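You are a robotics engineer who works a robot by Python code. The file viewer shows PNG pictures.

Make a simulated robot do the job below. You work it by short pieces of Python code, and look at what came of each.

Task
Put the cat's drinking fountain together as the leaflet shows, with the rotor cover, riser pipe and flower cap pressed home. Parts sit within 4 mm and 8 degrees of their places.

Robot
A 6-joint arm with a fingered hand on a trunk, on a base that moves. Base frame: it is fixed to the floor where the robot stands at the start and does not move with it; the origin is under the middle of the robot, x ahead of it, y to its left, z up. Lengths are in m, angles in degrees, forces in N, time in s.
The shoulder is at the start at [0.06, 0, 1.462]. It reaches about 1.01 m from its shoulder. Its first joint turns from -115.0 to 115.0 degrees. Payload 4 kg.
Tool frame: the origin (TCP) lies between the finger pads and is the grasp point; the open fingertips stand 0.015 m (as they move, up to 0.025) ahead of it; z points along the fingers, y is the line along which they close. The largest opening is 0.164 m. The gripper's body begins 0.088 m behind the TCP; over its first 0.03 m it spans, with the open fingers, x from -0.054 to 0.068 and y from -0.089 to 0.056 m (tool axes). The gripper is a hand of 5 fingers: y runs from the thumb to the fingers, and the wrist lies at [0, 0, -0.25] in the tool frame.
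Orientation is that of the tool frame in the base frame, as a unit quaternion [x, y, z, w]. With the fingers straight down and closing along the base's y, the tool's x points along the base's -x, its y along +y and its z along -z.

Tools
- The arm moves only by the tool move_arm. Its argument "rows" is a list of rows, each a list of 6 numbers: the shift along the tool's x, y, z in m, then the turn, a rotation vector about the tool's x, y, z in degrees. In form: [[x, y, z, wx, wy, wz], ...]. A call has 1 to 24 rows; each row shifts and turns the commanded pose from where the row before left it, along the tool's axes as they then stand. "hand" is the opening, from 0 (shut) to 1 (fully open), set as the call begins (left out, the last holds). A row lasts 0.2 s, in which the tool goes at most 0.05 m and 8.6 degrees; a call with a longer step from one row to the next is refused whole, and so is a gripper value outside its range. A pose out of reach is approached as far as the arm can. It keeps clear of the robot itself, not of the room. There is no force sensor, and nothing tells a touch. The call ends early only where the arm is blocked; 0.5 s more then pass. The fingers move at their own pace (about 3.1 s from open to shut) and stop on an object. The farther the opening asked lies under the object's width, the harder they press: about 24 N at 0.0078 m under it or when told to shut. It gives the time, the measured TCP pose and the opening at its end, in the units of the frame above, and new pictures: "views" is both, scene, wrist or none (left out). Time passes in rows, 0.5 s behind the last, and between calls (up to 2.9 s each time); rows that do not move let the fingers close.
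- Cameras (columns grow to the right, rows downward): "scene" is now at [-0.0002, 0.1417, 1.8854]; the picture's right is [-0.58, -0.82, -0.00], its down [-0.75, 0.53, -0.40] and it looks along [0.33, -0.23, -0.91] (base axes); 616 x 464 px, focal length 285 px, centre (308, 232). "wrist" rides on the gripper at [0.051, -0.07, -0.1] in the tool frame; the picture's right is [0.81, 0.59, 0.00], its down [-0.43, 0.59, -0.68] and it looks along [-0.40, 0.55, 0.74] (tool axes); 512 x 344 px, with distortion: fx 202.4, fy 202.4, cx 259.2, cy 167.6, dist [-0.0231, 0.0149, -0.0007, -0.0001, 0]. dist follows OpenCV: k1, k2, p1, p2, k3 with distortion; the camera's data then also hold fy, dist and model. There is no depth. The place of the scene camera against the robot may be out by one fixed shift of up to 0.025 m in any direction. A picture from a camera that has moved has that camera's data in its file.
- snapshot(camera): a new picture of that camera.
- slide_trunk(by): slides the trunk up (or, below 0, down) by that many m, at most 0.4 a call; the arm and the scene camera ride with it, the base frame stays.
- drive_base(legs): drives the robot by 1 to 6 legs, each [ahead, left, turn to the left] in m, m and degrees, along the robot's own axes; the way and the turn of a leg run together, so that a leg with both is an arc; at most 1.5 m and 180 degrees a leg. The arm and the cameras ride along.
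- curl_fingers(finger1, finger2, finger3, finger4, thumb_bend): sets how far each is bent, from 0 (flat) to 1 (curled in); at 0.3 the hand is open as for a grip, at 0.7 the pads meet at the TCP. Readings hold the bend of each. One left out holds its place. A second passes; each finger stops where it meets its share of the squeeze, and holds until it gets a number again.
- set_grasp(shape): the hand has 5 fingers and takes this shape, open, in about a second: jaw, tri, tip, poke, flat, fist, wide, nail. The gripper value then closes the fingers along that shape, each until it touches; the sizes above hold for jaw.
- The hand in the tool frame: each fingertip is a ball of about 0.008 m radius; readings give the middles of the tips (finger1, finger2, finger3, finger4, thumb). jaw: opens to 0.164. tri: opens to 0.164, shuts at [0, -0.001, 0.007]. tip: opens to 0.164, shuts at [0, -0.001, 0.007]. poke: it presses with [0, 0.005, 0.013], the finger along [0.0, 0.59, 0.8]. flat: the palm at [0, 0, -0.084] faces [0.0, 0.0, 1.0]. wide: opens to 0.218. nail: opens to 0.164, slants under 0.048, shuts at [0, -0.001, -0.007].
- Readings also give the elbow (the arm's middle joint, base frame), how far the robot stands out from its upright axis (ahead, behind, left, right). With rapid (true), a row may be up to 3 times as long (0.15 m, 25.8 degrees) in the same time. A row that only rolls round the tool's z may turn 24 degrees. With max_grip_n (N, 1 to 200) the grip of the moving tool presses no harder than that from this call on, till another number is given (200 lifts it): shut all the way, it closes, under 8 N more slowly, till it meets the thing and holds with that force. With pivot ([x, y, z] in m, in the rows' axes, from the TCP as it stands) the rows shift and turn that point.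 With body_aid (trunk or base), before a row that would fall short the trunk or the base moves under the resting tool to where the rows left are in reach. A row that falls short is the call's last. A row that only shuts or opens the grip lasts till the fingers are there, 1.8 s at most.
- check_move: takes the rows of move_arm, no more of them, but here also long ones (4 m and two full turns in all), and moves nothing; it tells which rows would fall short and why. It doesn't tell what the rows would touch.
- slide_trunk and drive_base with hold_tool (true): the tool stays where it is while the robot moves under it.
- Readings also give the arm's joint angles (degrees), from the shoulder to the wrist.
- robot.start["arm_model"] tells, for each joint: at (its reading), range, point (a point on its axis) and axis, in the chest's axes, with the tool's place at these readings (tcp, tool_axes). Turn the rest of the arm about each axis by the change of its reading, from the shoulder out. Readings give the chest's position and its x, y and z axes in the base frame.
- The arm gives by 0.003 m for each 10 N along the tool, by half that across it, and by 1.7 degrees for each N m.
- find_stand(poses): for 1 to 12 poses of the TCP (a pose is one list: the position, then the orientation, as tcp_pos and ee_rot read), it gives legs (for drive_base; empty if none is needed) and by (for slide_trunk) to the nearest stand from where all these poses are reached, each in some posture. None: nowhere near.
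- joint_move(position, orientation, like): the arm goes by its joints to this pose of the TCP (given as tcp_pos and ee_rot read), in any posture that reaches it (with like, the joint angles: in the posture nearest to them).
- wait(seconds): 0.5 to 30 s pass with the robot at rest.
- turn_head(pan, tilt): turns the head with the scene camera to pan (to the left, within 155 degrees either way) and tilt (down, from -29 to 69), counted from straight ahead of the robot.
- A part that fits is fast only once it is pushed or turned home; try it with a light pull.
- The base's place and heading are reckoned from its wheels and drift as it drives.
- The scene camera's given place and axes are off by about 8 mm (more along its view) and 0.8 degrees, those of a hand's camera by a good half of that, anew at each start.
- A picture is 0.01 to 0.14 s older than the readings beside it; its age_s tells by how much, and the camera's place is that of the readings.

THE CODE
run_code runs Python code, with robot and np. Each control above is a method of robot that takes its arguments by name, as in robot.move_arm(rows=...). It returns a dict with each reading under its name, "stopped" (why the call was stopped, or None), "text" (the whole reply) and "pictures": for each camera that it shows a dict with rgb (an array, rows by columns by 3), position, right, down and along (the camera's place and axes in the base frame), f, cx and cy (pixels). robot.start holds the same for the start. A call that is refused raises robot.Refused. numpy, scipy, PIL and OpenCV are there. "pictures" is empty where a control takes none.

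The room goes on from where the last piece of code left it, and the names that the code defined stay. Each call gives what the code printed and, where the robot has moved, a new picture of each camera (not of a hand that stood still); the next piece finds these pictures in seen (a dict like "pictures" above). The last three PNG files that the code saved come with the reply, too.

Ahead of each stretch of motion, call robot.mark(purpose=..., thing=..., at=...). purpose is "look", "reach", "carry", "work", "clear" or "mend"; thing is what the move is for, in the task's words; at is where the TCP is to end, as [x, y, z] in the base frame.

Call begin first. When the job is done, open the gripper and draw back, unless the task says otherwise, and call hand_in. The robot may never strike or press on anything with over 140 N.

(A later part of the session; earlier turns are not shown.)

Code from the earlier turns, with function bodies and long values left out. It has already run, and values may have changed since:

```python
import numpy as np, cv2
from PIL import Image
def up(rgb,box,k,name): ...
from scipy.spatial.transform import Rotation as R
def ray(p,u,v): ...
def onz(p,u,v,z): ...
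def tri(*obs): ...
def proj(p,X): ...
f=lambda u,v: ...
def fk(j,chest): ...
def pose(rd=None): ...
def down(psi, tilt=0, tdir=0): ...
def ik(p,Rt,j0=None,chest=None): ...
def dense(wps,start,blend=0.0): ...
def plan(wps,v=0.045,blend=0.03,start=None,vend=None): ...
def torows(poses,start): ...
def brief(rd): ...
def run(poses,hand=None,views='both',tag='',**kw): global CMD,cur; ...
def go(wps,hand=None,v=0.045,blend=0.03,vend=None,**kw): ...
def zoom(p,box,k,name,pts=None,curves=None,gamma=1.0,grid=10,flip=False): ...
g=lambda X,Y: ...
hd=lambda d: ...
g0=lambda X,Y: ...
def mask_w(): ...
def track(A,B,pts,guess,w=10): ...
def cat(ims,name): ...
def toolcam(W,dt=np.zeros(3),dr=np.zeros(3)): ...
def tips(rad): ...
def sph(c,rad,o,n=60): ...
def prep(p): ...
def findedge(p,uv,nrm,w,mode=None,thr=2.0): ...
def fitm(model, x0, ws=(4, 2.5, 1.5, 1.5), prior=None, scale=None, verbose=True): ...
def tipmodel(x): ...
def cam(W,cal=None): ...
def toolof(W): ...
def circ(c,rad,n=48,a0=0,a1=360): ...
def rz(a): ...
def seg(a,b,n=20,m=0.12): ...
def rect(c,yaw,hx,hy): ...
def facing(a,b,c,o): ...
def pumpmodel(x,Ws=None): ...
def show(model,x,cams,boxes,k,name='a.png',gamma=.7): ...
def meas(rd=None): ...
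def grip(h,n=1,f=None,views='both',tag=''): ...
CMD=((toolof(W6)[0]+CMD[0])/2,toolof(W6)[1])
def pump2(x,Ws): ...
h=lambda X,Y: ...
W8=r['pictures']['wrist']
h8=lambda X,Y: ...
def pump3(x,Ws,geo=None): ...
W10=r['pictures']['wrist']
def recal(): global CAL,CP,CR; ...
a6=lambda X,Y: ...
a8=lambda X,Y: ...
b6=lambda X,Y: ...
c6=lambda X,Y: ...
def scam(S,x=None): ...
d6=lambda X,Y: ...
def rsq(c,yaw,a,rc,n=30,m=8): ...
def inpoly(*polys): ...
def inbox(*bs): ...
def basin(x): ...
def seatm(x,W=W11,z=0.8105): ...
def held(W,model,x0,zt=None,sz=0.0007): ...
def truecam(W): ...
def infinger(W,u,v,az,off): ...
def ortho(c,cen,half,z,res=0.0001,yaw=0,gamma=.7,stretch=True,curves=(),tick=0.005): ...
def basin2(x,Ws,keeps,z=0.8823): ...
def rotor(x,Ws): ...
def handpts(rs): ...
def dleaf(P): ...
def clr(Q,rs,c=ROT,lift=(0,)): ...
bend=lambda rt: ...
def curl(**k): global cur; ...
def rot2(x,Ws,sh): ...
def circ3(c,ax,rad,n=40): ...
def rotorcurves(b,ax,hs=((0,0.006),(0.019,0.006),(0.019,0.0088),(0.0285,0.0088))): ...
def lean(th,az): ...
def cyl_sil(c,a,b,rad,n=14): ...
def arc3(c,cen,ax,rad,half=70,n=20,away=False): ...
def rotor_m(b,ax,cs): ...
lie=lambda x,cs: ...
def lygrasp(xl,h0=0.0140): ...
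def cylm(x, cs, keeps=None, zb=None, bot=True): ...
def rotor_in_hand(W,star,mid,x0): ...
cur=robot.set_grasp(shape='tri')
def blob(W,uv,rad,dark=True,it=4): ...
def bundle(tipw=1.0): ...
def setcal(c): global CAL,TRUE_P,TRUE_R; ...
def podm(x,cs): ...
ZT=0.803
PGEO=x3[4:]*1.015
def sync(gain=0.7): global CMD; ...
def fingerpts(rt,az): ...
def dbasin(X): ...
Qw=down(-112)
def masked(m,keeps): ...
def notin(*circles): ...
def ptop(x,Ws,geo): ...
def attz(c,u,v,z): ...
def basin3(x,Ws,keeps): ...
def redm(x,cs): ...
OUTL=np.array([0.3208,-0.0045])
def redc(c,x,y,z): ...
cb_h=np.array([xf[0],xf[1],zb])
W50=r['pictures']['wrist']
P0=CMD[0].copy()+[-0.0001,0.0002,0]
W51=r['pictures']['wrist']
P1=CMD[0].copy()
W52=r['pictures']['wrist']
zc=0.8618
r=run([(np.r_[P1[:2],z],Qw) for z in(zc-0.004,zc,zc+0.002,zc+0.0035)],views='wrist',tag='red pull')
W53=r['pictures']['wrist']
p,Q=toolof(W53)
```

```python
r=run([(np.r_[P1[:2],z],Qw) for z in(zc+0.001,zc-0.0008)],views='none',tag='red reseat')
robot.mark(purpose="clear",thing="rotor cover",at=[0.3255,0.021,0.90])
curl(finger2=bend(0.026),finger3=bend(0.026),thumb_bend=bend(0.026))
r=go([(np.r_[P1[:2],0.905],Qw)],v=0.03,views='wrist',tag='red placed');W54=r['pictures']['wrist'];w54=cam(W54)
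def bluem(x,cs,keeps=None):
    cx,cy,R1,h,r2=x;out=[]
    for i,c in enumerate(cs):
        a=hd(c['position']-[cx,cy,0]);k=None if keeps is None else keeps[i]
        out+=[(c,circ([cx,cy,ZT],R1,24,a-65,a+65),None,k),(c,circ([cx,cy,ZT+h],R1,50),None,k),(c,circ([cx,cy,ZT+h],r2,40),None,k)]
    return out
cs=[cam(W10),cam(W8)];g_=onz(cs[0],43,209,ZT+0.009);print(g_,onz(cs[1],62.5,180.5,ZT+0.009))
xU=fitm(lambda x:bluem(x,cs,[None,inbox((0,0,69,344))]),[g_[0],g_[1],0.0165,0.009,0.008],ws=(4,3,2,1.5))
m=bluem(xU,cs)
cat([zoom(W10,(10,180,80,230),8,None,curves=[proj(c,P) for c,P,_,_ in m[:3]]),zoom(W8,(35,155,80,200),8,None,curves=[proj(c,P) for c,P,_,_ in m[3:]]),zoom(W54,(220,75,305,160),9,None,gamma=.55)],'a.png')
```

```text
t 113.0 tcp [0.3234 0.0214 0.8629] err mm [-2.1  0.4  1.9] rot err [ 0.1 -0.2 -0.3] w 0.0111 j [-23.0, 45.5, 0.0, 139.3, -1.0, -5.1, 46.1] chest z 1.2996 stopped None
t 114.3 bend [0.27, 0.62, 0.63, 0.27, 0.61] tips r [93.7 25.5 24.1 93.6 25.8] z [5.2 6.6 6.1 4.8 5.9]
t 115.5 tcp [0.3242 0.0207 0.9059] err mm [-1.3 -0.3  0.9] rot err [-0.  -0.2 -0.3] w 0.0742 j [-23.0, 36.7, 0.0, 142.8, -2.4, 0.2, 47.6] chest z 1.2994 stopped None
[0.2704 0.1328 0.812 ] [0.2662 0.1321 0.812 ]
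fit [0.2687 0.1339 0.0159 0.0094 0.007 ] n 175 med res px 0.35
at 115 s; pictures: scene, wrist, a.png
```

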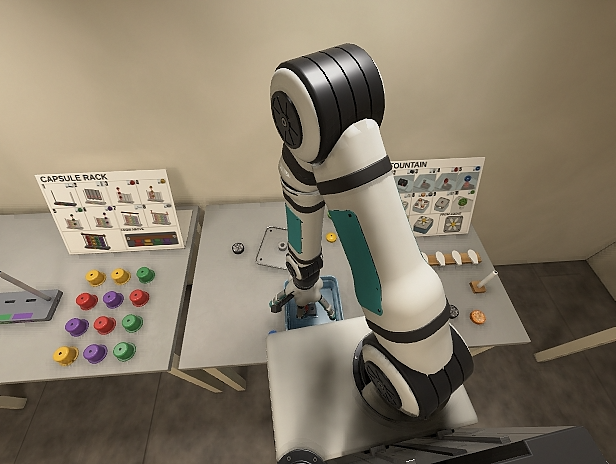

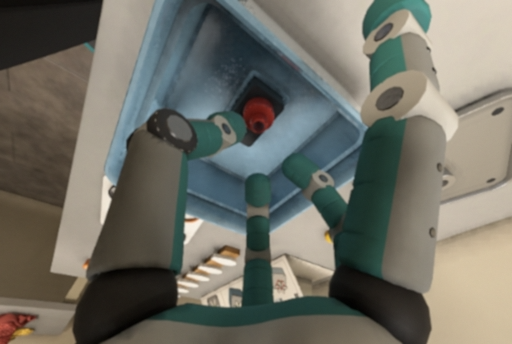

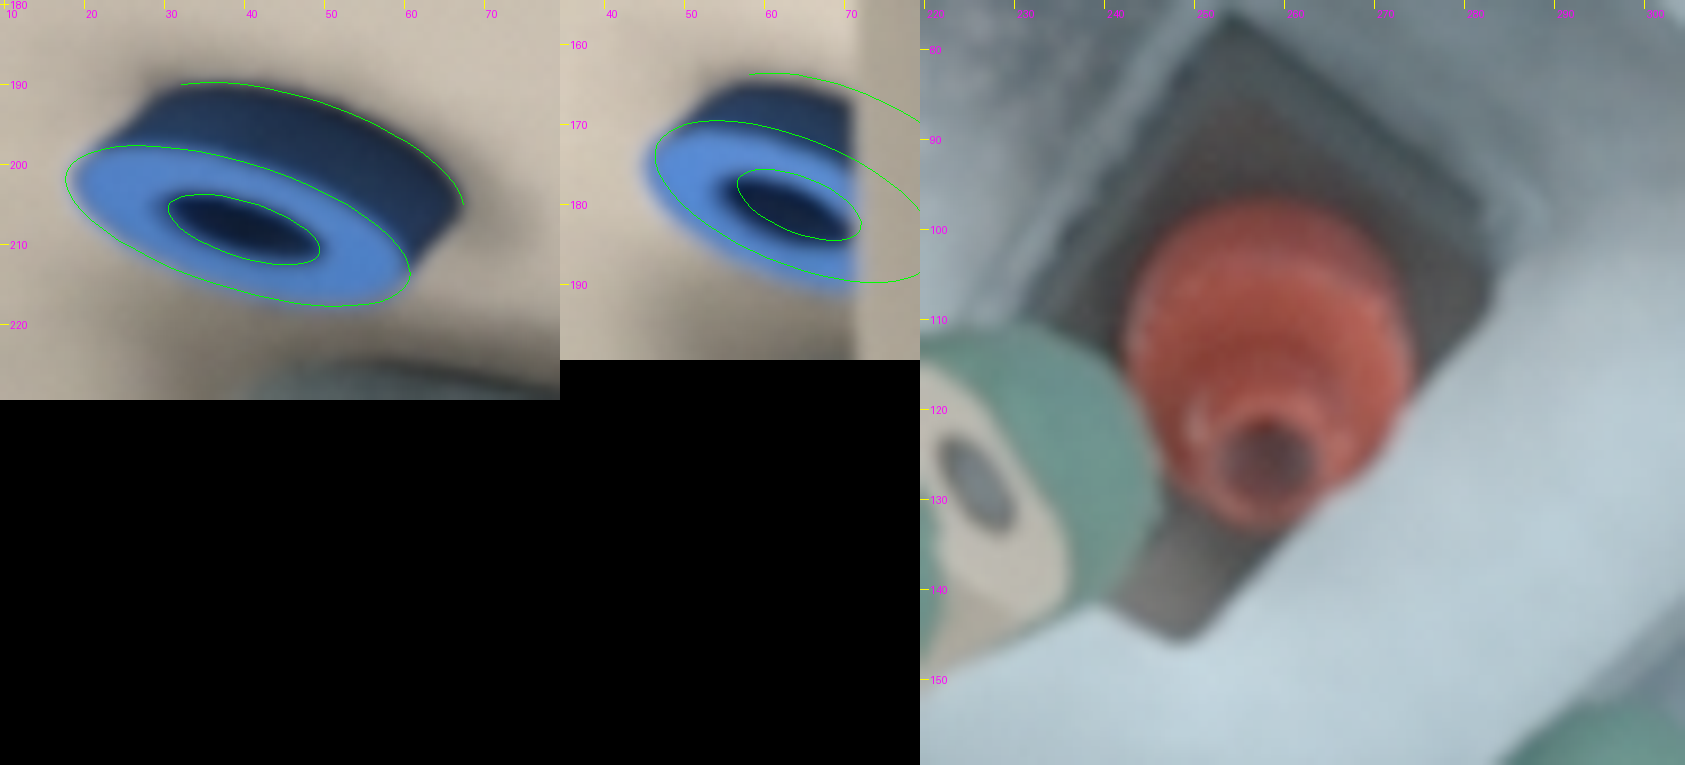

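```python
NECK=onz(w54,258.2,125.5,0.8353+0.0236);print('neck',NECK)
xB=fitm(lambda x:basin3(np.r_[x,0.8845,0.0857,0.0175],(W54,),(inbox((100,3,152,190),(262,3,362,110),(275,185,335,240),(200,200,244,240)),)),[0.3215,-0.004,-5.3],ws=(4,3,2,1.5));BAS=xB[:2];BYAW=xB[2]
BLUE=np.array([0.268,0.1335])
def dpump(X):
    L=rz(-85).apply(X-np.r_[0.3235,0.012,0]);return np.linalg.norm(np.maximum(np.abs(L-[0,0,0.83])-[0.029,0.018,0.03],0),axis=1)
for psi in range(-85,-45,5):
    o=[]
    for ri in(0.093,0.109,0.119):
        P,Rr=handpts([ri,0.03,0.03,ri,0.03]);o.append(min((np.minimum(dbasin(X),dpump(X))-Rr).min() for X in[np.r_[BLUE,z]+down(psi).apply(P) for z in np.arange(0.8175,0.92,0.005)]))
    print(psi,np.round(np.array(o)*1000,1))
```

```text
neck [0.3255 0.0228 0.8589]
fit [ 0.3216 -0.0061 -5.1011] n 76 med res px 0.25
-85 [-8.8 -9.6 -9.6]
-80 [-1.9 -2.1 -2.3]
-75 [-0.8  1.4  6. ]
-70 [-1.1  1.1  5.7]
-65 [-1.6  0.6  5.1]
-60 [-2.7 -0.2  4.2]
-55 [-4.5 -1.9 -4.7]
-50 [-6.6 -8.2 -9. ]
at 115 s; pictures: none, as the robot has not moved
```

```python
Qb=down(-72,2.5,-90);sync(0.6)
tg=np.r_[BLUE,ZT+0.0088]-Qb.apply([0,-0.0005,0.0065])
robot.mark(purpose="reach",thing="blue ring",at=[float(x) for x in tg])
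r=go([([0.32,0.03,0.928],down(-108)),(np.r_[tg[:2],0.925],Qb),(tg+[0,0,0.04],Qb)],hand=0.28,blend=0.02,views='wrist',tag='blue hover')
W55=r['pictures']['wrist'];w55=cam(W55);print(r['fingertips'])
kk=notin((218,118,19))
xU=fitm(lambda x:bluem(x,[w55],[kk]),[*onz(w55,*proj(w55,np.r_[BLUE,ZT+0.0095])[0],ZT+0.0095)[:2],0.016,0.0095,0.0075],ws=(4,3,2,1.5))
show(lambda x:bluem(x,[w55]),xU,(W55,),((210,75,310,165),),10)
```

```text
t 117.9 tcp [0.2664 0.1347 0.859 ] err mm [-2.1  0.8  0.7] rot err [ 0.1  0.9 -0.1] w 0.0452 j [-48.3, 46.5, 0.0, 134.5, -35.4, 1.6, 65.7] chest z 1.2991 stopped None
[[0.1128, -0.0351, -0.0108], [0.0185, 0.0252, 0.0055], [-0.0186, 0.0255, 0.0073], [-0.1121, -0.0358, -0.0097], [-0.0005, -0.0299, 0.0066]]
fit [0.2662 0.1331 0.0157 0.0089 0.0076] n 112 med res px 0.11
at 118 s; pictures: scene, wrist, a.png
```

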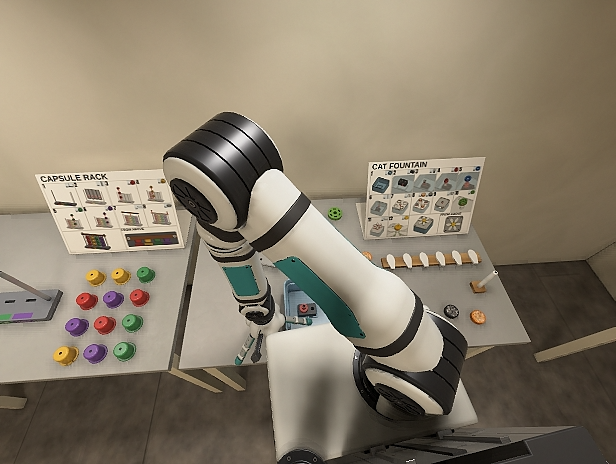

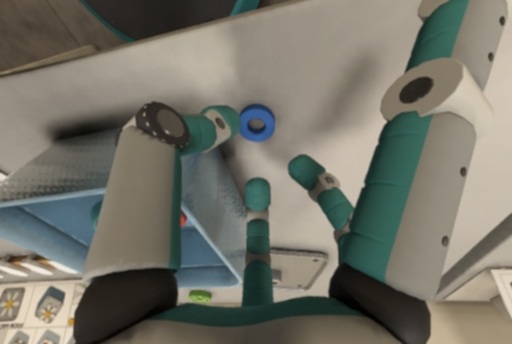

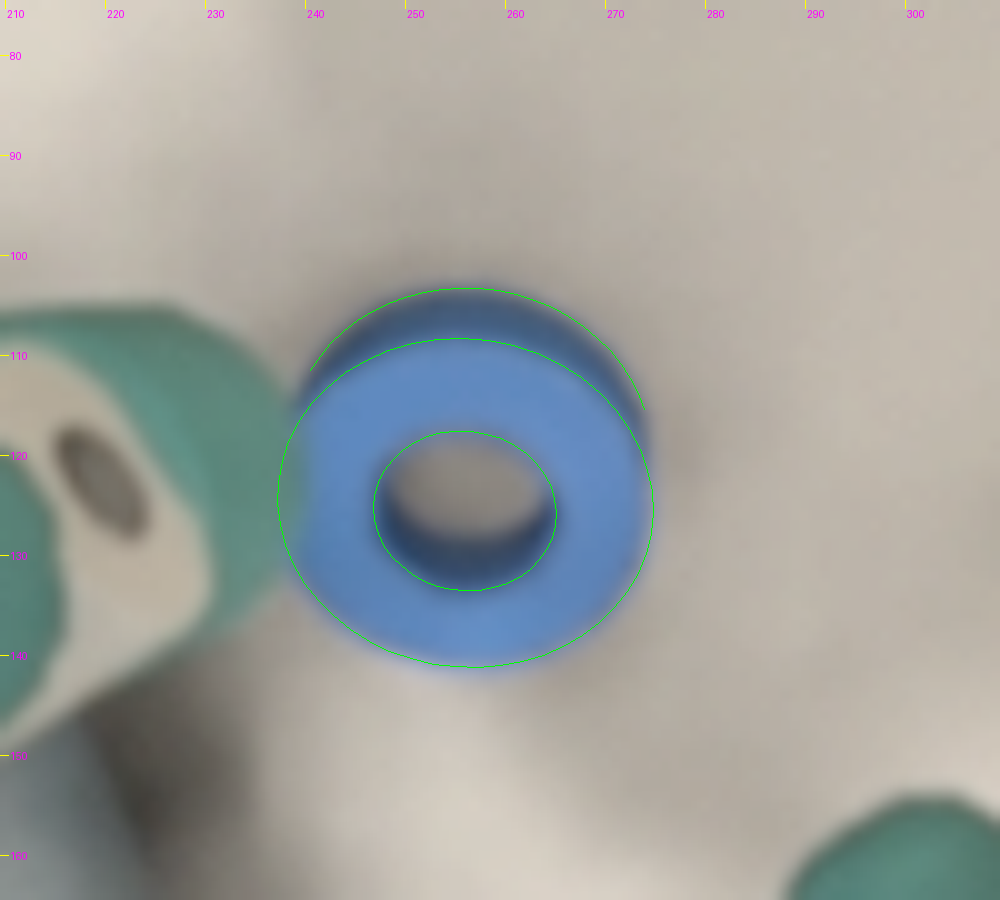

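```python
import inspect
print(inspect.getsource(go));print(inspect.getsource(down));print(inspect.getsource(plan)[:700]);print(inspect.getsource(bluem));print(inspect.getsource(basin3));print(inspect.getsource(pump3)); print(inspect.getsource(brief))
print(cur['text'])
r=robot.snapshot(camera='wrist');W56=r['pictures']['wrist']
r=robot.snapshot(camera='scene');S8=r['pictures']['scene']
Image.fromarray(W56['rgb']).resize((1024,688),Image.BICUBIC).save('a.png')
Image.fromarray(S8['rgb']).resize((1232,928),Image.BICUBIC).save('b.png')
```

```text
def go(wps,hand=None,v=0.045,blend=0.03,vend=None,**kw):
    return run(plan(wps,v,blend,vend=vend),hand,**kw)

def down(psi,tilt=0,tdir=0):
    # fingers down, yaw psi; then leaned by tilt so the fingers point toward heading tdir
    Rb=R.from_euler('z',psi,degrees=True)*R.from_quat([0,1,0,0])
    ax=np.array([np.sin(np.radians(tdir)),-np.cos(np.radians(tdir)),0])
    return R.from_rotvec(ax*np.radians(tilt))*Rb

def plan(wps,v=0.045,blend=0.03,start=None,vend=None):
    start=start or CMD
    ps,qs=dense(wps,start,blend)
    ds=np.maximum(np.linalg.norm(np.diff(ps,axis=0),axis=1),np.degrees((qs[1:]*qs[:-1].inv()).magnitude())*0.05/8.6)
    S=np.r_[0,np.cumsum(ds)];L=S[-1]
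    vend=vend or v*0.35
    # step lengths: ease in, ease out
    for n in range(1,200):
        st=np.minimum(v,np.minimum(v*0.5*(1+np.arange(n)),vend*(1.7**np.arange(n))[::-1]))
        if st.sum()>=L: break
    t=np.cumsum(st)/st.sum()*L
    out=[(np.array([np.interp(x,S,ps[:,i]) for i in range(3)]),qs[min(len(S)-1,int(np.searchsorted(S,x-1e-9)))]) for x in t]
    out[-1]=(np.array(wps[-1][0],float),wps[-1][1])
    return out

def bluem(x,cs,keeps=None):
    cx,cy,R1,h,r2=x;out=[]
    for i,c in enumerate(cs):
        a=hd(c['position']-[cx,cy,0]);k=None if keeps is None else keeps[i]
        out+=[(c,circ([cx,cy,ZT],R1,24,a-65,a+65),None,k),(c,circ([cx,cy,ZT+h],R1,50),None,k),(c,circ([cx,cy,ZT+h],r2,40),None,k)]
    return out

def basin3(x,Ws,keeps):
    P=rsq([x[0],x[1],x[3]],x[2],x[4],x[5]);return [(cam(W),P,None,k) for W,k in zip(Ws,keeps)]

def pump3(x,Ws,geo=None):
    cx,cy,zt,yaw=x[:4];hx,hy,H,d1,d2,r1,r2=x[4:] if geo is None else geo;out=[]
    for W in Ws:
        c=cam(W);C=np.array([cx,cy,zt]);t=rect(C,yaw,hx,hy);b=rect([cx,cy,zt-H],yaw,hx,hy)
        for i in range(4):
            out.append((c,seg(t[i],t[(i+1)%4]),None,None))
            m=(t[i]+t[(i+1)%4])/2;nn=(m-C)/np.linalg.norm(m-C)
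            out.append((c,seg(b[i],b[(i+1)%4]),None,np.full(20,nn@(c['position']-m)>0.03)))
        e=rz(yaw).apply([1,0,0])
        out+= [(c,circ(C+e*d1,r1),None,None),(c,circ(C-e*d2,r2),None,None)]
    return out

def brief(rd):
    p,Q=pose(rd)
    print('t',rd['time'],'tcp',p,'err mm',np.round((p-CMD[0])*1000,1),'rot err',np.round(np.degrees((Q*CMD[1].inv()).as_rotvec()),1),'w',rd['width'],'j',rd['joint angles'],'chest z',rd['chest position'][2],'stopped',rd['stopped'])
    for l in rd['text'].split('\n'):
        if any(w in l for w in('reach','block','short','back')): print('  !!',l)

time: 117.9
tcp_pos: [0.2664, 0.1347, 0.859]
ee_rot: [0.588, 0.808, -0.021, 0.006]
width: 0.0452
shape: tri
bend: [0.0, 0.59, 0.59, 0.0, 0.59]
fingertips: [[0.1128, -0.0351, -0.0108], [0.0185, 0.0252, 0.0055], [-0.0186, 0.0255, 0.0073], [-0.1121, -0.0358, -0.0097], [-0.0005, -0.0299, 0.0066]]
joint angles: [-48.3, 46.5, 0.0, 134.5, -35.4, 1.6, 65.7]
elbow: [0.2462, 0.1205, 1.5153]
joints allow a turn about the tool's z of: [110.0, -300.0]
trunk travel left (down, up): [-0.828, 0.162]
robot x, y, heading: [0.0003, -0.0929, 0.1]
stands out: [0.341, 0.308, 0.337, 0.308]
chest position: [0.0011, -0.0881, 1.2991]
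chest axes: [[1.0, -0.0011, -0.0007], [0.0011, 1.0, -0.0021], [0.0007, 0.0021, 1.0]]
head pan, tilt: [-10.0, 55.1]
at 118 s; pictures: a.png, b.png
```

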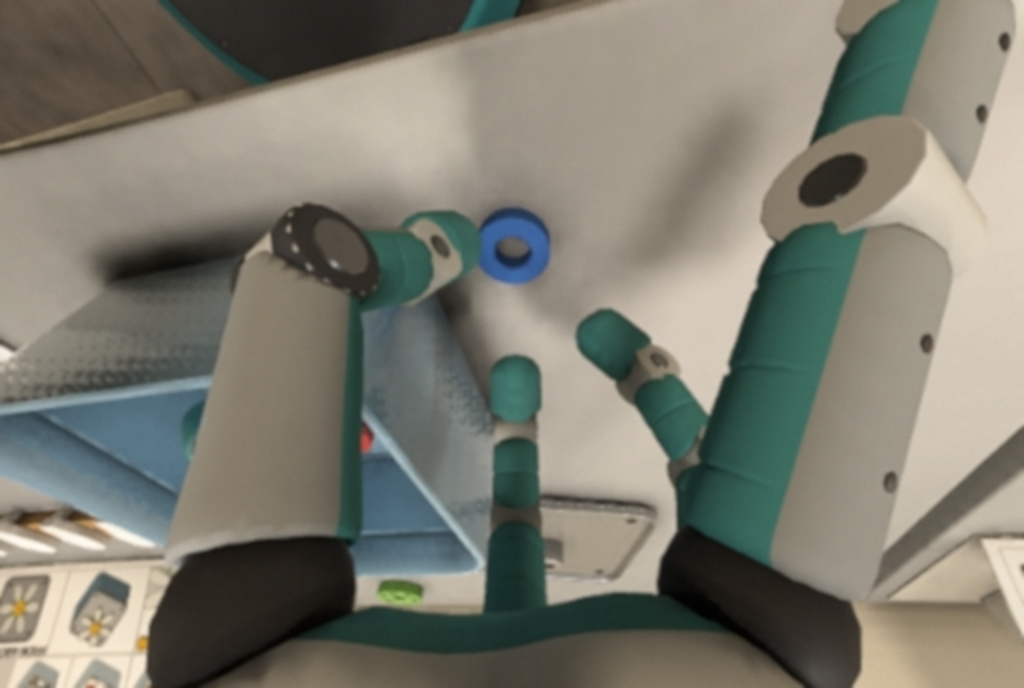

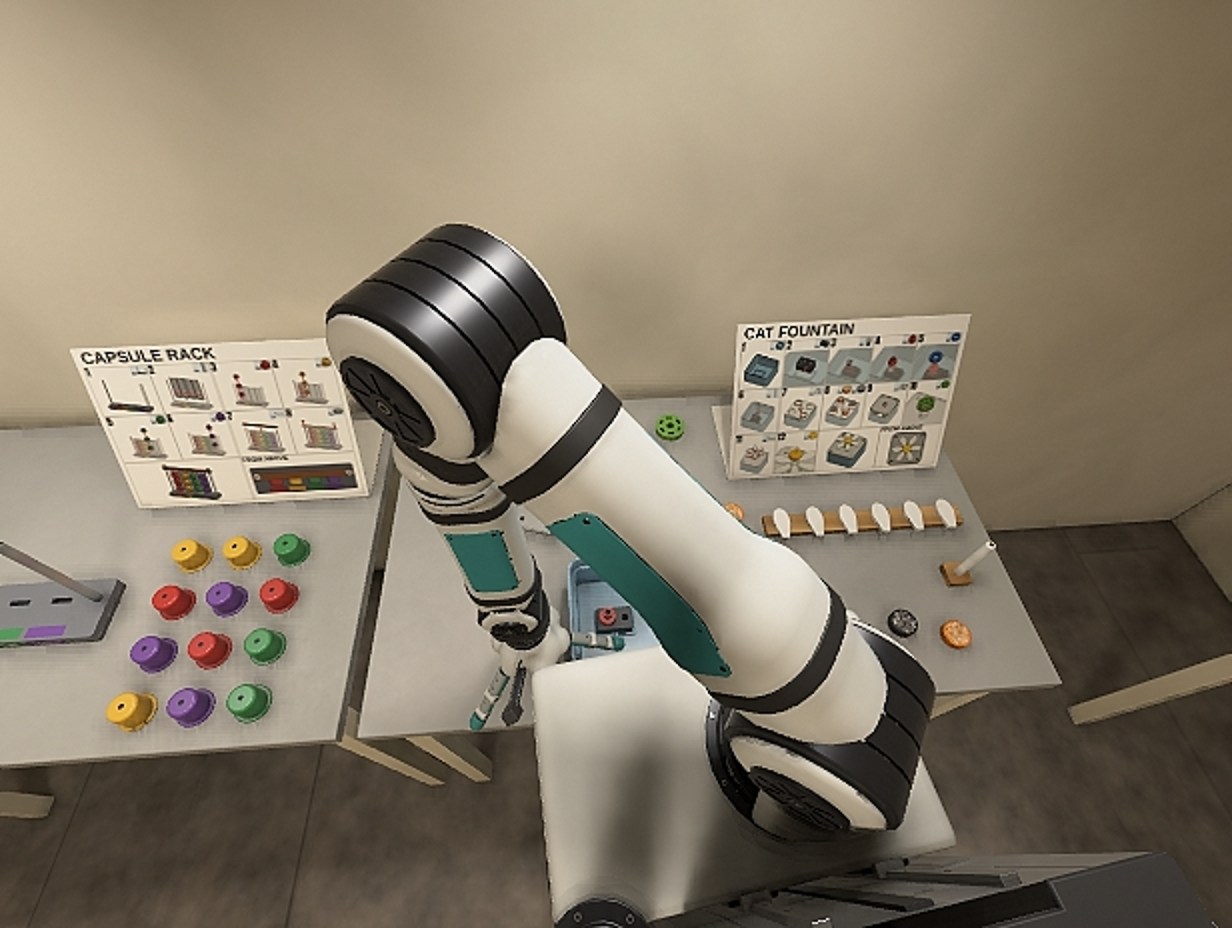

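```python
tg=np.array([xU[0],xU[1],ZT+0.009])-Qb.apply([0,-0.0005,0.0065])
print(tg, toolof(W56)[0], np.degrees((toolof(W56)[1]*Qb.inv()).as_rotvec()))
robot.mark(purpose='reach',thing='blue ring',at=tg.tolist())
r=go([(tg+[0.001,-0.0003,0.0],Qb)],v=0.02,vend=0.005,views='both',tag='down ring')
W57=r['pictures']['wrist'];print(toolof(W57)[0],np.degrees((toolof(W57)[1]*Qb.inv()).as_rotvec()),r['bend'],r['fingertips'])
Image.fromarray(W57['rgb']).resize((1024,688),Image.BICUBIC).save('a.png')
```

```text
[0.2666 0.1336 0.8185] [0.2676 0.1362 0.8585] [ 0.1671  0.8078 -0.0247]
t 120.1 tcp [0.2676 0.1349 0.8202] err mm [-0.   1.6  1.7] rot err [-0.7  0.2 -0.1] w 0.0452 j [-49.0, 53.4, 0.0, 130.8, -130.6, 2.6, 161.7] chest z 1.2991 stopped None
[0.2672 0.1353 0.8202] [-0.8724  0.0879 -0.0707] [0.0, 0.59, 0.59, 0.0, 0.59] [[0.1128, -0.0351, -0.0108], [0.0185, 0.0252, 0.0055], [-0.0186, 0.0255, 0.0073], [-0.1121, -0.0358, -0.0097], [-0.0005, -0.0299, 0.0066]]
at 120 s; pictures: scene, wrist, a.png
```

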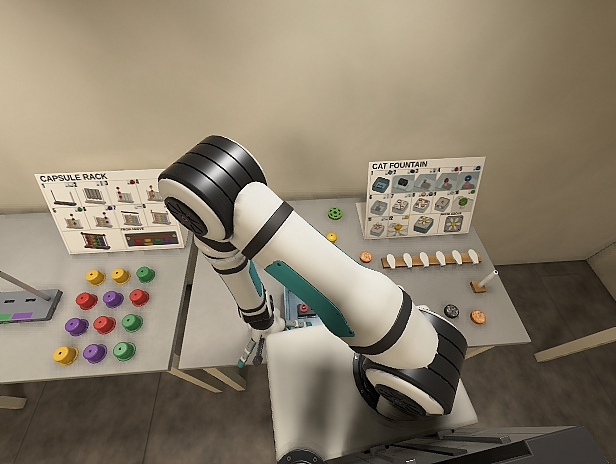

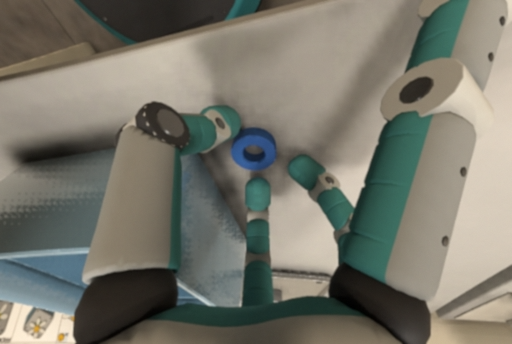

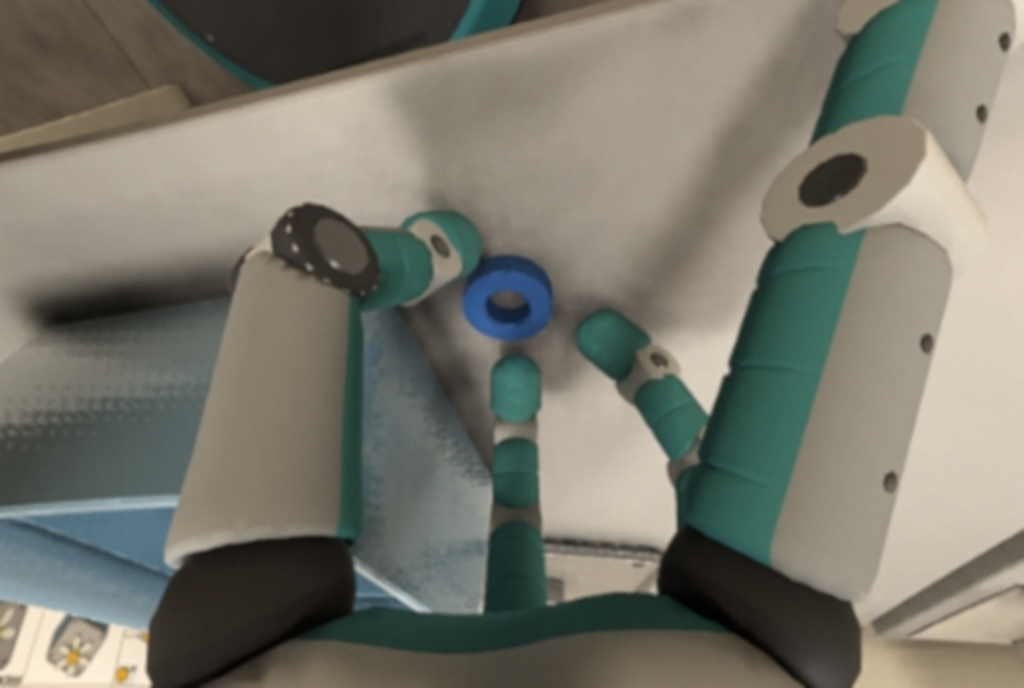

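```python
c=cam(W57)
x=fitm(lambda x:bluem([x[0],x[1],0.0157,0.0089,0.0076],[c]),xU[:2])
show(lambda x:bluem([x[0],x[1],0.0157,0.0089,0.0076],[c]),x,[c],[(200,100,320,210)],8)
p,Q=toolof(W57);print(Q.inv().apply(np.array([x[0],x[1],ZT+0.0089])-p)*1000)
print(cur['text'])
```

```text
fit [0.2648 0.1326] n 114 med res px 0.12
[-1.3126 -2.8472  8.4596]
time: 120.1
tcp_pos: [0.2676, 0.1349, 0.8202]
ee_rot: [0.588, 0.808, -0.024, 0.015]
width: 0.0452
shape: tri
bend: [0.0, 0.59, 0.59, 0.0, 0.59]
fingertips: [[0.1128, -0.0351, -0.0108], [0.0185, 0.0252, 0.0055], [-0.0186, 0.0255, 0.0073], [-0.1121, -0.0358, -0.0097], [-0.0005, -0.0299, 0.0066]]
joint angles: [-49.0, 53.4, 0.0, 130.8, -130.6, 2.6, 161.7]
elbow: [0.2616, 0.1409, 1.4767]
joints allow a turn about the tool's z of: [0.0, -360.0]
trunk travel left (down, up): [-0.828, 0.162]
robot x, y, heading: [0.0003, -0.0929, 0.1]
stands out: [0.348, 0.308, 0.337, 0.308]
chest position: [0.0012, -0.0882, 1.2991]
chest axes: [[1.0, -0.0012, -0.0008], [0.0012, 1.0, -0.0022], [0.0008, 0.0022, 1.0]]
head pan, tilt: [-10.0, 55.1]
at 120 s; pictures: a.png
```

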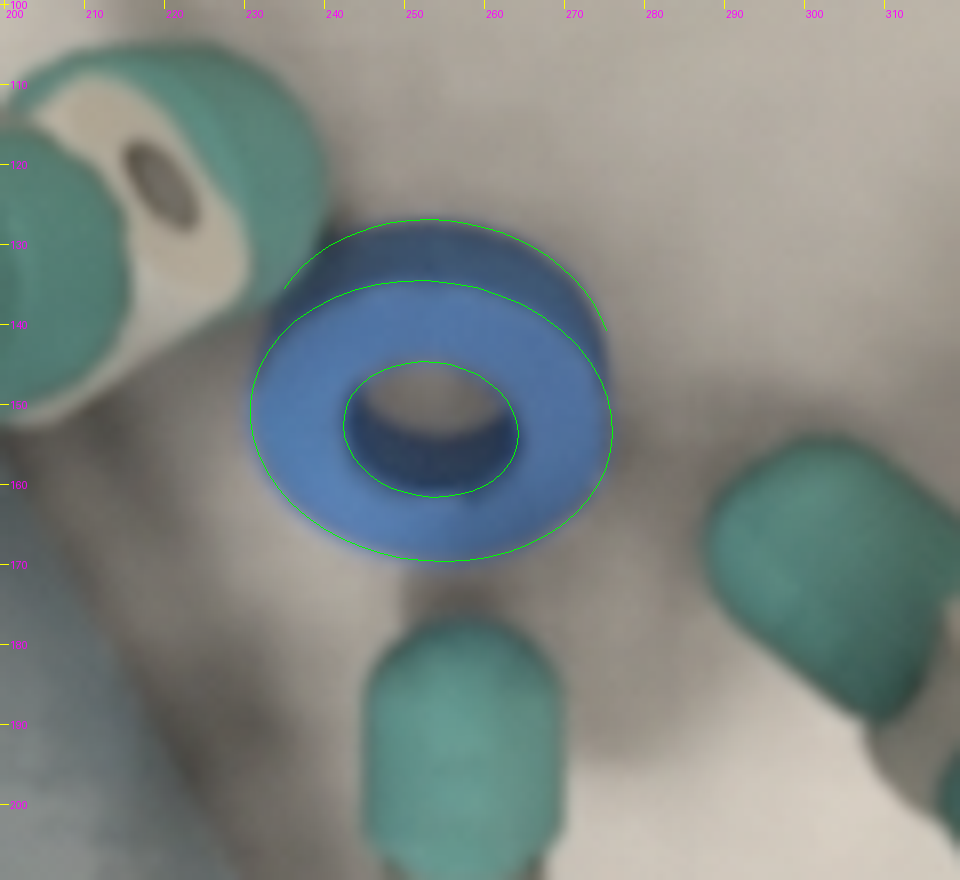

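```python
d=Q.apply([-0.0012,-0.0022,0.0023])
r=run([(CMD[0]+d*0.6,CMD[1]),(CMD[0]+d,CMD[1])],views='wrist',tag='corr')
W58=r['pictures']['wrist'];c=cam(W58)
x=fitm(lambda x:bluem([x[0],x[1],0.0157,0.0089,0.0076],[c]),x)
p,Q=toolof(W58);off=Q.inv().apply(np.array([x[0],x[1],ZT+0.0089])-p)*1000;print(off,r['fingertips'])
if np.hypot(off[0],off[1]+0.6)<2 and off[2]<7.0:
    r=grip(0.13,1,10,views='wrist',tag='grip ring');W59=r['pictures']['wrist']
    zoom(W59,(180,80,340,220),6,'a.png',gamma=.7)
```

```text
t 121.4 tcp [0.2656 0.1337 0.818 ] err mm [-0.3  2.4  1.7] rot err [-1.   0.3 -0. ] w 0.0452 j [-49.1, 53.9, 0.0, 130.8, -134.4, 2.9, 165.5] chest z 1.2991 stopped None
fit [0.2663 0.1321] n 114 med res px 0.17
[-0.4608  0.0505  6.8246] [[0.1128, -0.0351, -0.0108], [0.0185, 0.0252, 0.0055], [-0.0186, 0.0255, 0.0073], [-0.1121, -0.0358, -0.0097], [-0.0005, -0.0299, 0.0066]]
t 122.7 tcp [0.2657 0.1337 0.818 ] err mm [-0.2  2.4  1.7] rot err [-1.   0.3 -0. ] w 0.0271 j [-49.0, 53.9, 0.0, 130.8, -134.4, 2.9, 165.5] chest z 1.2991 stopped None
bend [0.12, 0.64, 0.64, 0.14, 0.64] tips r [111.   21.8  20.7 107.9  18.8] z [-4.3  6.1  6.2 -2.1  6.6]
at 123 s; pictures: scene, wrist, a.png
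```

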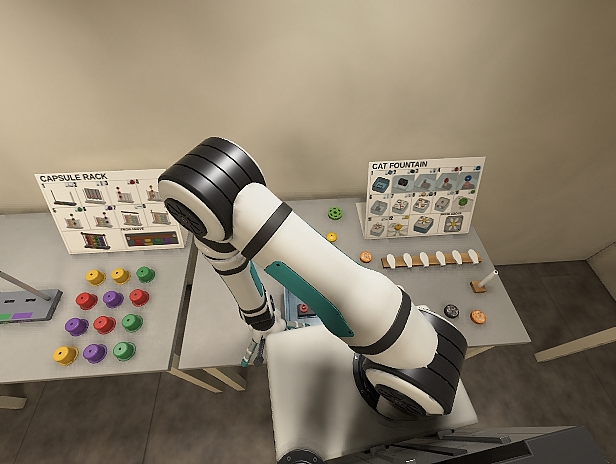

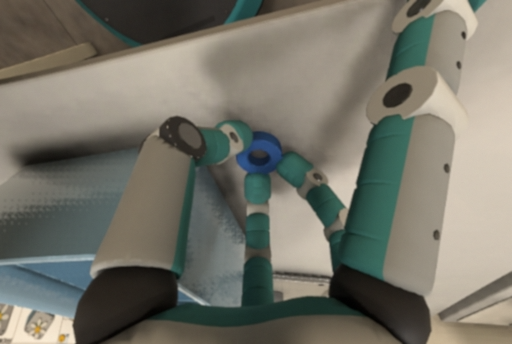

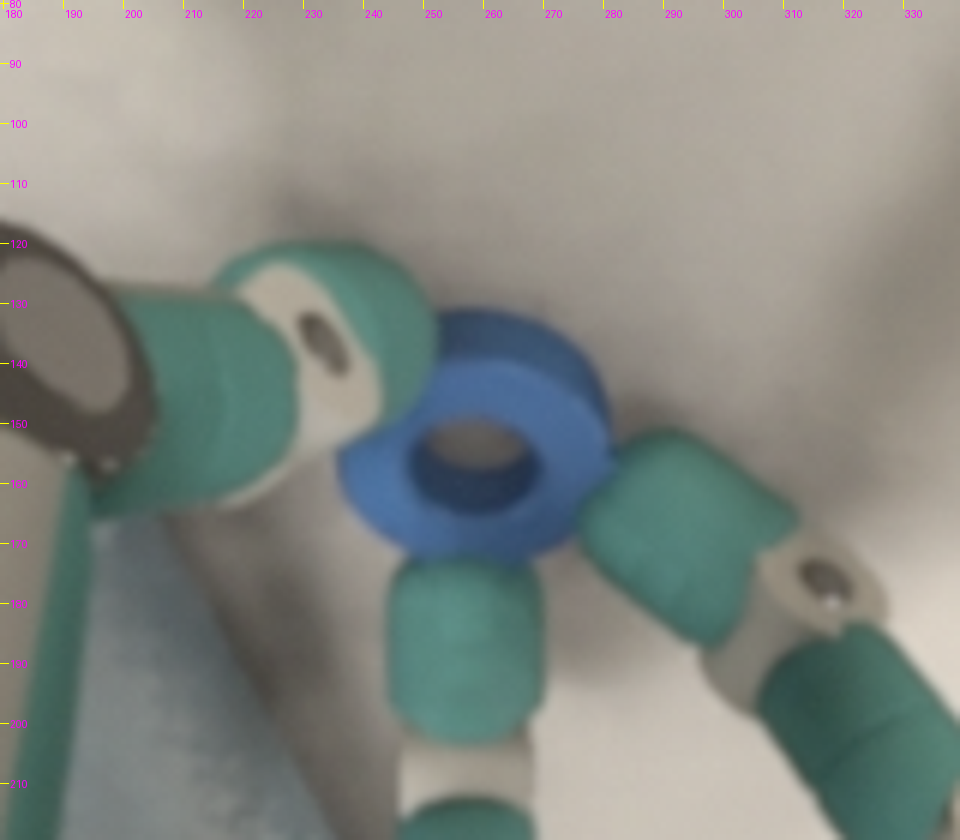

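```python
p0=pose()[0]
robot.mark(purpose='carry',thing='blue ring',at=[0.3255,0.0228,0.862])
r=run([(CMD[0]+[0,0,z],CMD[1]) for z in (0.004,0.012,0.025,0.04)],views='wrist',tag='lift ring')
W60=r['pictures']['wrist'];print(r['bend'],r['fingertips'])
zoom(W60,(180,80,340,220),6,'a.png',gamma=.7)
```

```text
t 124.7 tcp [0.2656 0.1319 0.8565] err mm [-0.3  0.6  0.2] rot err [-0.6  0.2 -0.1] w 0.0266 j [-49.0, 46.6, 0.0, 134.8, -62.5, 2.1, 93.5] chest z 1.2984 stopped None
[0.17, 0.64, 0.64, 0.21, 0.64] [[0.0989, -0.0329, -0.0004], [0.0128, 0.0176, 0.0061], [-0.0121, 0.0168, 0.0062], [-0.0949, -0.031, 0.004], [-0.0001, -0.0203, 0.0056]]
at 125 s; pictures: scene, wrist, a.png
```

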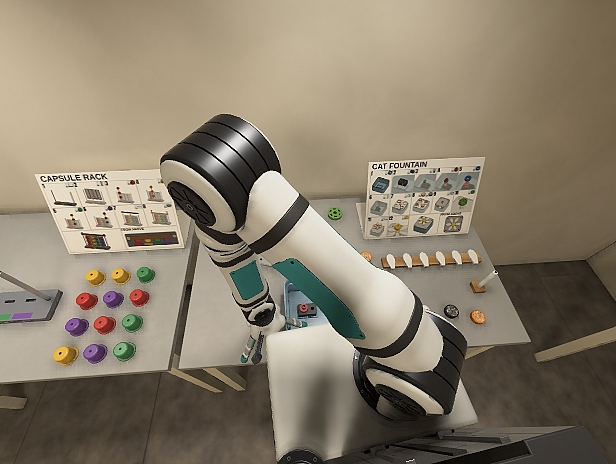

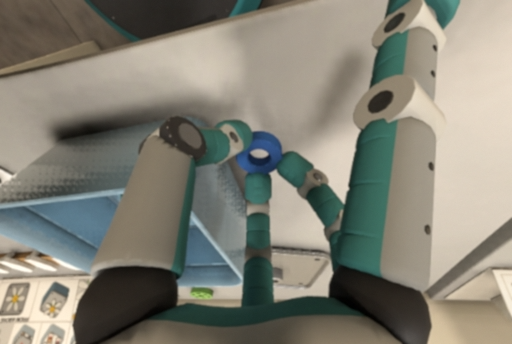

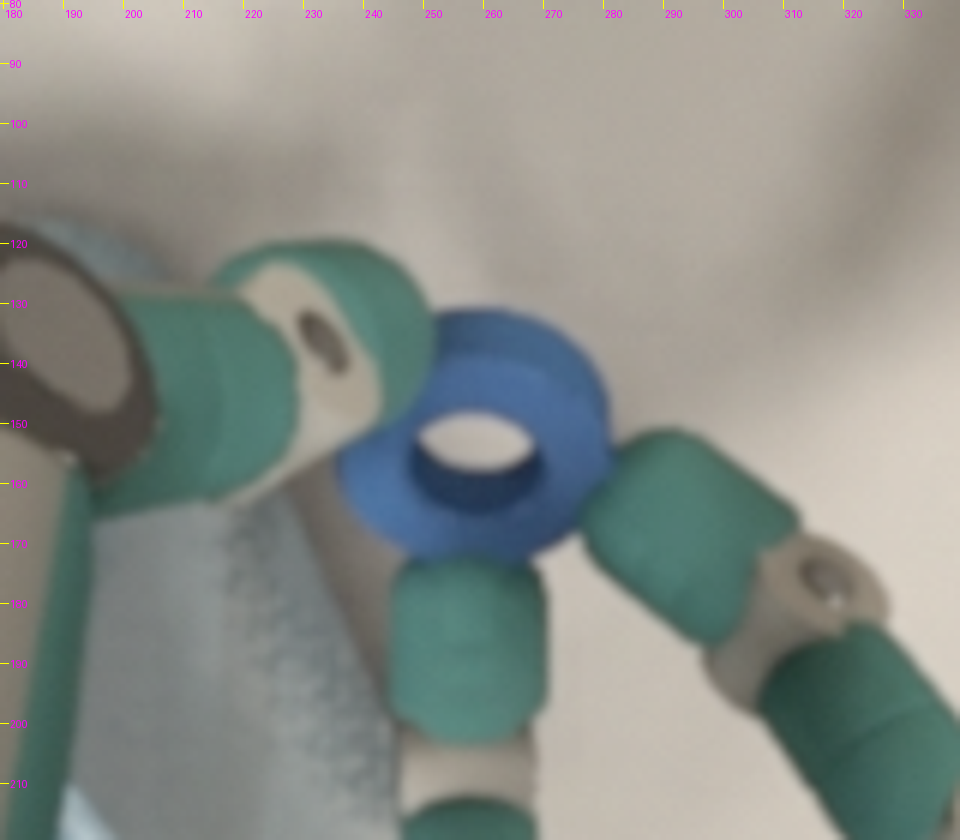

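```python
ct=truecam(W60)
def ringT(x,ct,keep=None):
    C=np.array(x[:3]);Rr=R.from_rotvec([x[3],x[4],0])
    f=lambda P:C+Rr.apply(P)
    a=hd(ct['position'])
    return [(ct,f(circ([0,0,0],0.0157,60)),None,keep),(ct,f(circ([0,0,0],0.0076,40)),None,keep),(ct,f(circ([0,0,0.0089],0.0157,24,a-55,a+55)),None,keep),(ct,f(circ([0,0,0.0089],0.0076,20,a+180-50,a+180+50)),None,keep)]
kp=lambda uv:~(((uv[:,0]<254)&(uv[:,1]<152)&~((uv[:,0]>247)&(uv[:,1]>146)))|((uv[:,1]>168)&(uv[:,0]>244))|((uv[:,0]>273)&(uv[:,1]>153)))
Qg=toolof(W59)[1];n0=Qg.inv().apply([0,0,-1]);print(n0)
xr=fitm(lambda x:ringT(x,ct,kp),[0,0,0.0068,-n0[1],n0[0]],ws=(2.5,1.5,1.5),prior=lambda x:np.array([(x[3]+n0[1])*30,(x[4]-n0[0])*30]))
show(lambda x:ringT(x,ct,kp),xr,[ct],[(220,115,300,190)],11)
print(np.degrees(xr[3:]))
for psi in(-112,):
    Qp=rz(psi+72)*Qg
    for z in(0.93,0.89,0.862):
        print(psi,z,ik(np.array([0.3255,0.0228,z]),Qp),ik(np.array([0.3255,0.0228,z]),down(psi)))
```

```text
[0.0556 0.023  0.9982]
fit [ 0.0013 -0.0003  0.0047 -0.0195  0.0451] n 103 med res px 0.12
[-1.1153  2.5849]
-112 0.93 (array([-23.9,  31.9,   0. , 142.2,  -7.8,   9.2,  53.6]), 0.0) (array([ -22.8,   31.2,    0. ,  144.4, -179.5,   -4.4,  224.3]), 0.0)
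-112 0.89 (array([-23.9,  40.1,   0. , 139.4, -18.5,   3.9,  64.4]), 0.0) (array([ -22.8,   39.7,    0. ,  141.5, -181.6,    1.2,  226.4]), 0.0)
-112 0.862 (array([ -23.9,   45.7,    0. ,  137. , -246.7,   -1.4,  292.6]), 0.0) (array([ -22.8,   45.5,    0. ,  139. , -180.4,    4.5,  225.2]), 0.0)
at 125 s; pictures: a.png
```

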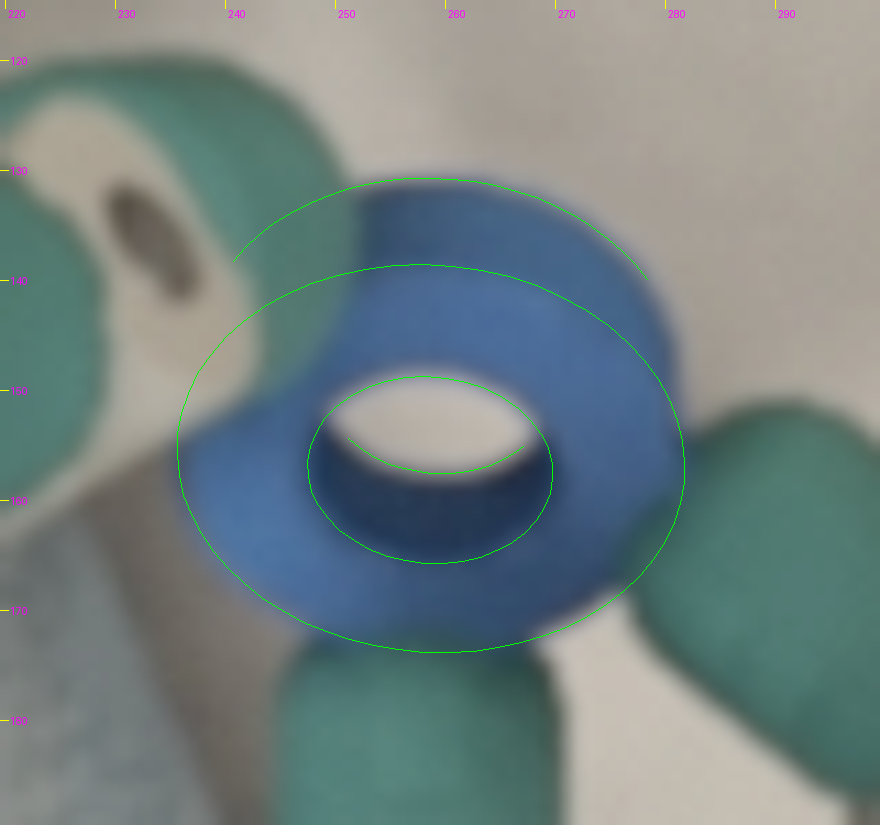

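```python
Qp=down(-112,2.5,202.9)
rb=np.array([0.0012,0.0005,0.0146])
print(np.degrees(np.arccos(-(Qp.apply(n0))[2])))
tgt=NECK*1.0; print(tgt)
ph=np.array([0.3255,0.0228,0.859+0.010])-Qp.apply(rb)
r=go([(np.array([0.2659,0.1313,0.925]),down(-76,2.5,-110)),(np.array([ph[0],ph[1],0.928]),Qp),(ph,Qp)],v=0.035,blend=0.025,vend=0.008,views='wrist',tag='ring over neck')
W61=r['pictures']['wrist'];print(r['bend'],r['fingertips'])
zoom(W61,(180,80,340,220),6,'a.png',gamma=.7)
```

```text
1.4933445644843464
[0.3255 0.0228 0.8589]
t 127.6 tcp [0.3242 0.0246 0.8863] err mm [-1.   2.5  2.7] rot err [-0.6  0.1 -0. ] w 0.0265 j [-23.8, 40.8, 0.0, 139.2, -7.5, 2.8, 53.2] chest z 1.2982 stopped None
[0.17, 0.64, 0.64, 0.18, 0.64] [[0.0989, -0.0329, -0.0004], [0.0129, 0.0179, 0.0061], [-0.0121, 0.0168, 0.0062], [-0.0971, -0.0325, 0.0023], [0.0, -0.019, 0.0061]]
at 128 s; pictures: scene, wrist, a.png
```

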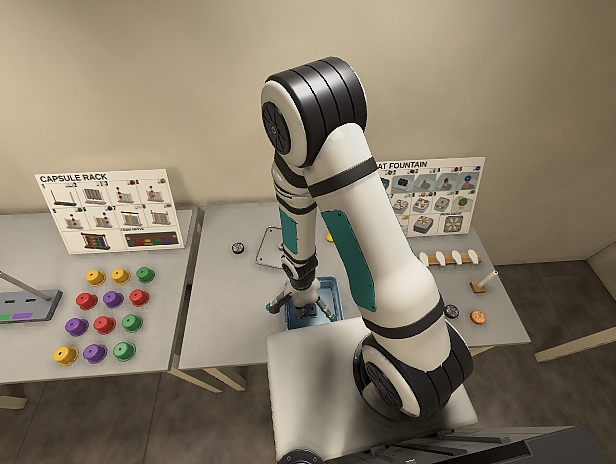

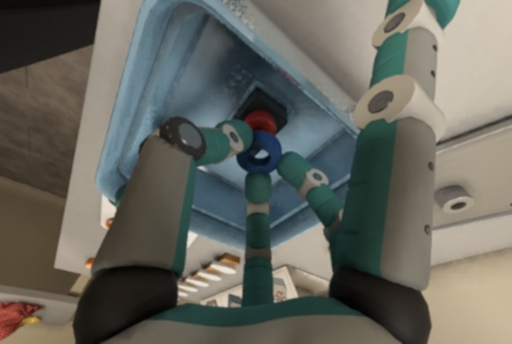

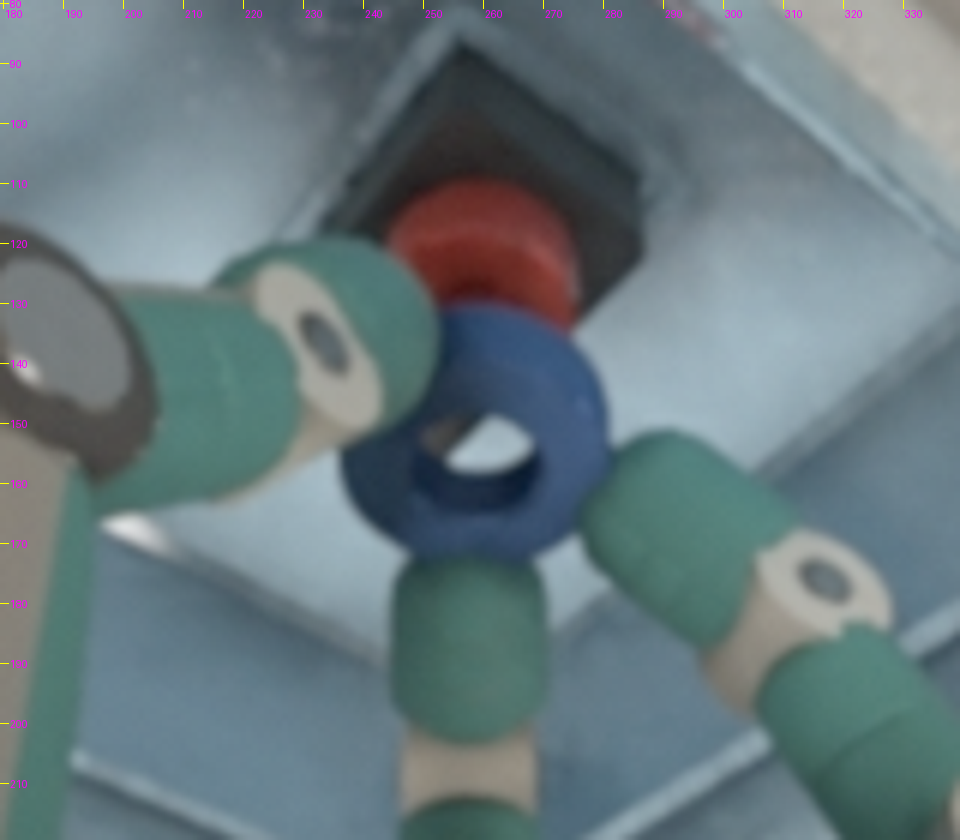

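```python
c=cam(W61);p,Q=toolof(W61);print(p,np.degrees((Q*CMD[1].inv()).as_rotvec()),CMD[0])
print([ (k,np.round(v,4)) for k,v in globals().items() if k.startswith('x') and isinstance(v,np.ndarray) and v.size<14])
print(PGEO,OUTL)
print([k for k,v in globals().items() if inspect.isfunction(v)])
cur_=[proj(c,circ([0.3255,0.0228,z],r_,60)) for z,r_ in((0.835,0.0135),(0.8473,0.0135),(0.859,0.0068),(0.8473,0.0068))]
zoom(W61,(220,80,300,180),10,'a.png',gamma=.6,curves=cur_)
```

```text
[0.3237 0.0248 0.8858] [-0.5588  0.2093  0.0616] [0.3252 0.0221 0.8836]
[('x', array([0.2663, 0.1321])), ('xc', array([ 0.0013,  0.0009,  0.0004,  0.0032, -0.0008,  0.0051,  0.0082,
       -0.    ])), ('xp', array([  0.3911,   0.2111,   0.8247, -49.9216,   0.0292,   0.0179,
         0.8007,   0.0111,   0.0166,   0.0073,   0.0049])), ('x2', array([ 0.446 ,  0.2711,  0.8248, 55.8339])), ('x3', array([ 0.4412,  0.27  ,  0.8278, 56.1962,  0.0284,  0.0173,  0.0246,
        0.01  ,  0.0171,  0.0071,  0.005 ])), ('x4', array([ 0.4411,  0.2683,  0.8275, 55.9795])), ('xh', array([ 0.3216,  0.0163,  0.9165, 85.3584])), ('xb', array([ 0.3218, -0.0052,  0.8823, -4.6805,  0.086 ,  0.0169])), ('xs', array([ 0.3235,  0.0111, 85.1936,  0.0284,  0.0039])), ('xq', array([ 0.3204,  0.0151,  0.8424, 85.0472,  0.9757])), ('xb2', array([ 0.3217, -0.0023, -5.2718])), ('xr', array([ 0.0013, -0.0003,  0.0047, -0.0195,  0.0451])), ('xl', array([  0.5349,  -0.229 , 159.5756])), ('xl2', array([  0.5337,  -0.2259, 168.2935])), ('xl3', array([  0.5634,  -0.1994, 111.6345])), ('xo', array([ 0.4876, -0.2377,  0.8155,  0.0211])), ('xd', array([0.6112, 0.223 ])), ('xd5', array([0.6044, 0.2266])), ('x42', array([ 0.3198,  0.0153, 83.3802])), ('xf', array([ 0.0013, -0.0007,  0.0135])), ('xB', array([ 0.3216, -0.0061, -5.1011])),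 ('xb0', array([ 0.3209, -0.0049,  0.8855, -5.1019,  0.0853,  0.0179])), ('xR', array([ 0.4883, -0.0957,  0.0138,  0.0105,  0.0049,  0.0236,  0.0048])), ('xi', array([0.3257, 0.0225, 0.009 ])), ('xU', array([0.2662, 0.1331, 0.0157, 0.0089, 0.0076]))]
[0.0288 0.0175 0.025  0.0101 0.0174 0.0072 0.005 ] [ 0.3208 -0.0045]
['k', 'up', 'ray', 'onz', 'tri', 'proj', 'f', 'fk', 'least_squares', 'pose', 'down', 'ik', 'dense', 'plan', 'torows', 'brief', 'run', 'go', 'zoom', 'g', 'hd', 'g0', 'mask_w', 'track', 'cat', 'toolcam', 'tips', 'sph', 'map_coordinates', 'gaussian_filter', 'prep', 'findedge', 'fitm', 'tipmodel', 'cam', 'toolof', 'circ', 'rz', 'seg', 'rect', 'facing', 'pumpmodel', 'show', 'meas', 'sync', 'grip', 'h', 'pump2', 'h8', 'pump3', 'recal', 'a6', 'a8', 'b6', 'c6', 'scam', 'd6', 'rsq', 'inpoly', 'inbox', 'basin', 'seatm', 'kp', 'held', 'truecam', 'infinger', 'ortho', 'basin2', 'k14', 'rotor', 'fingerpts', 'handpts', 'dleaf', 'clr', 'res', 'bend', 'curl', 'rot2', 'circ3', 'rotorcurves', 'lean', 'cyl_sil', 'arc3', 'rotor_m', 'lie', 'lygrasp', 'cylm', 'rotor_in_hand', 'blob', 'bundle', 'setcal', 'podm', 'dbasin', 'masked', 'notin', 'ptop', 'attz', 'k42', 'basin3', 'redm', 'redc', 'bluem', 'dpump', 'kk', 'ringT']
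at 128 s; pictures: a.png
```

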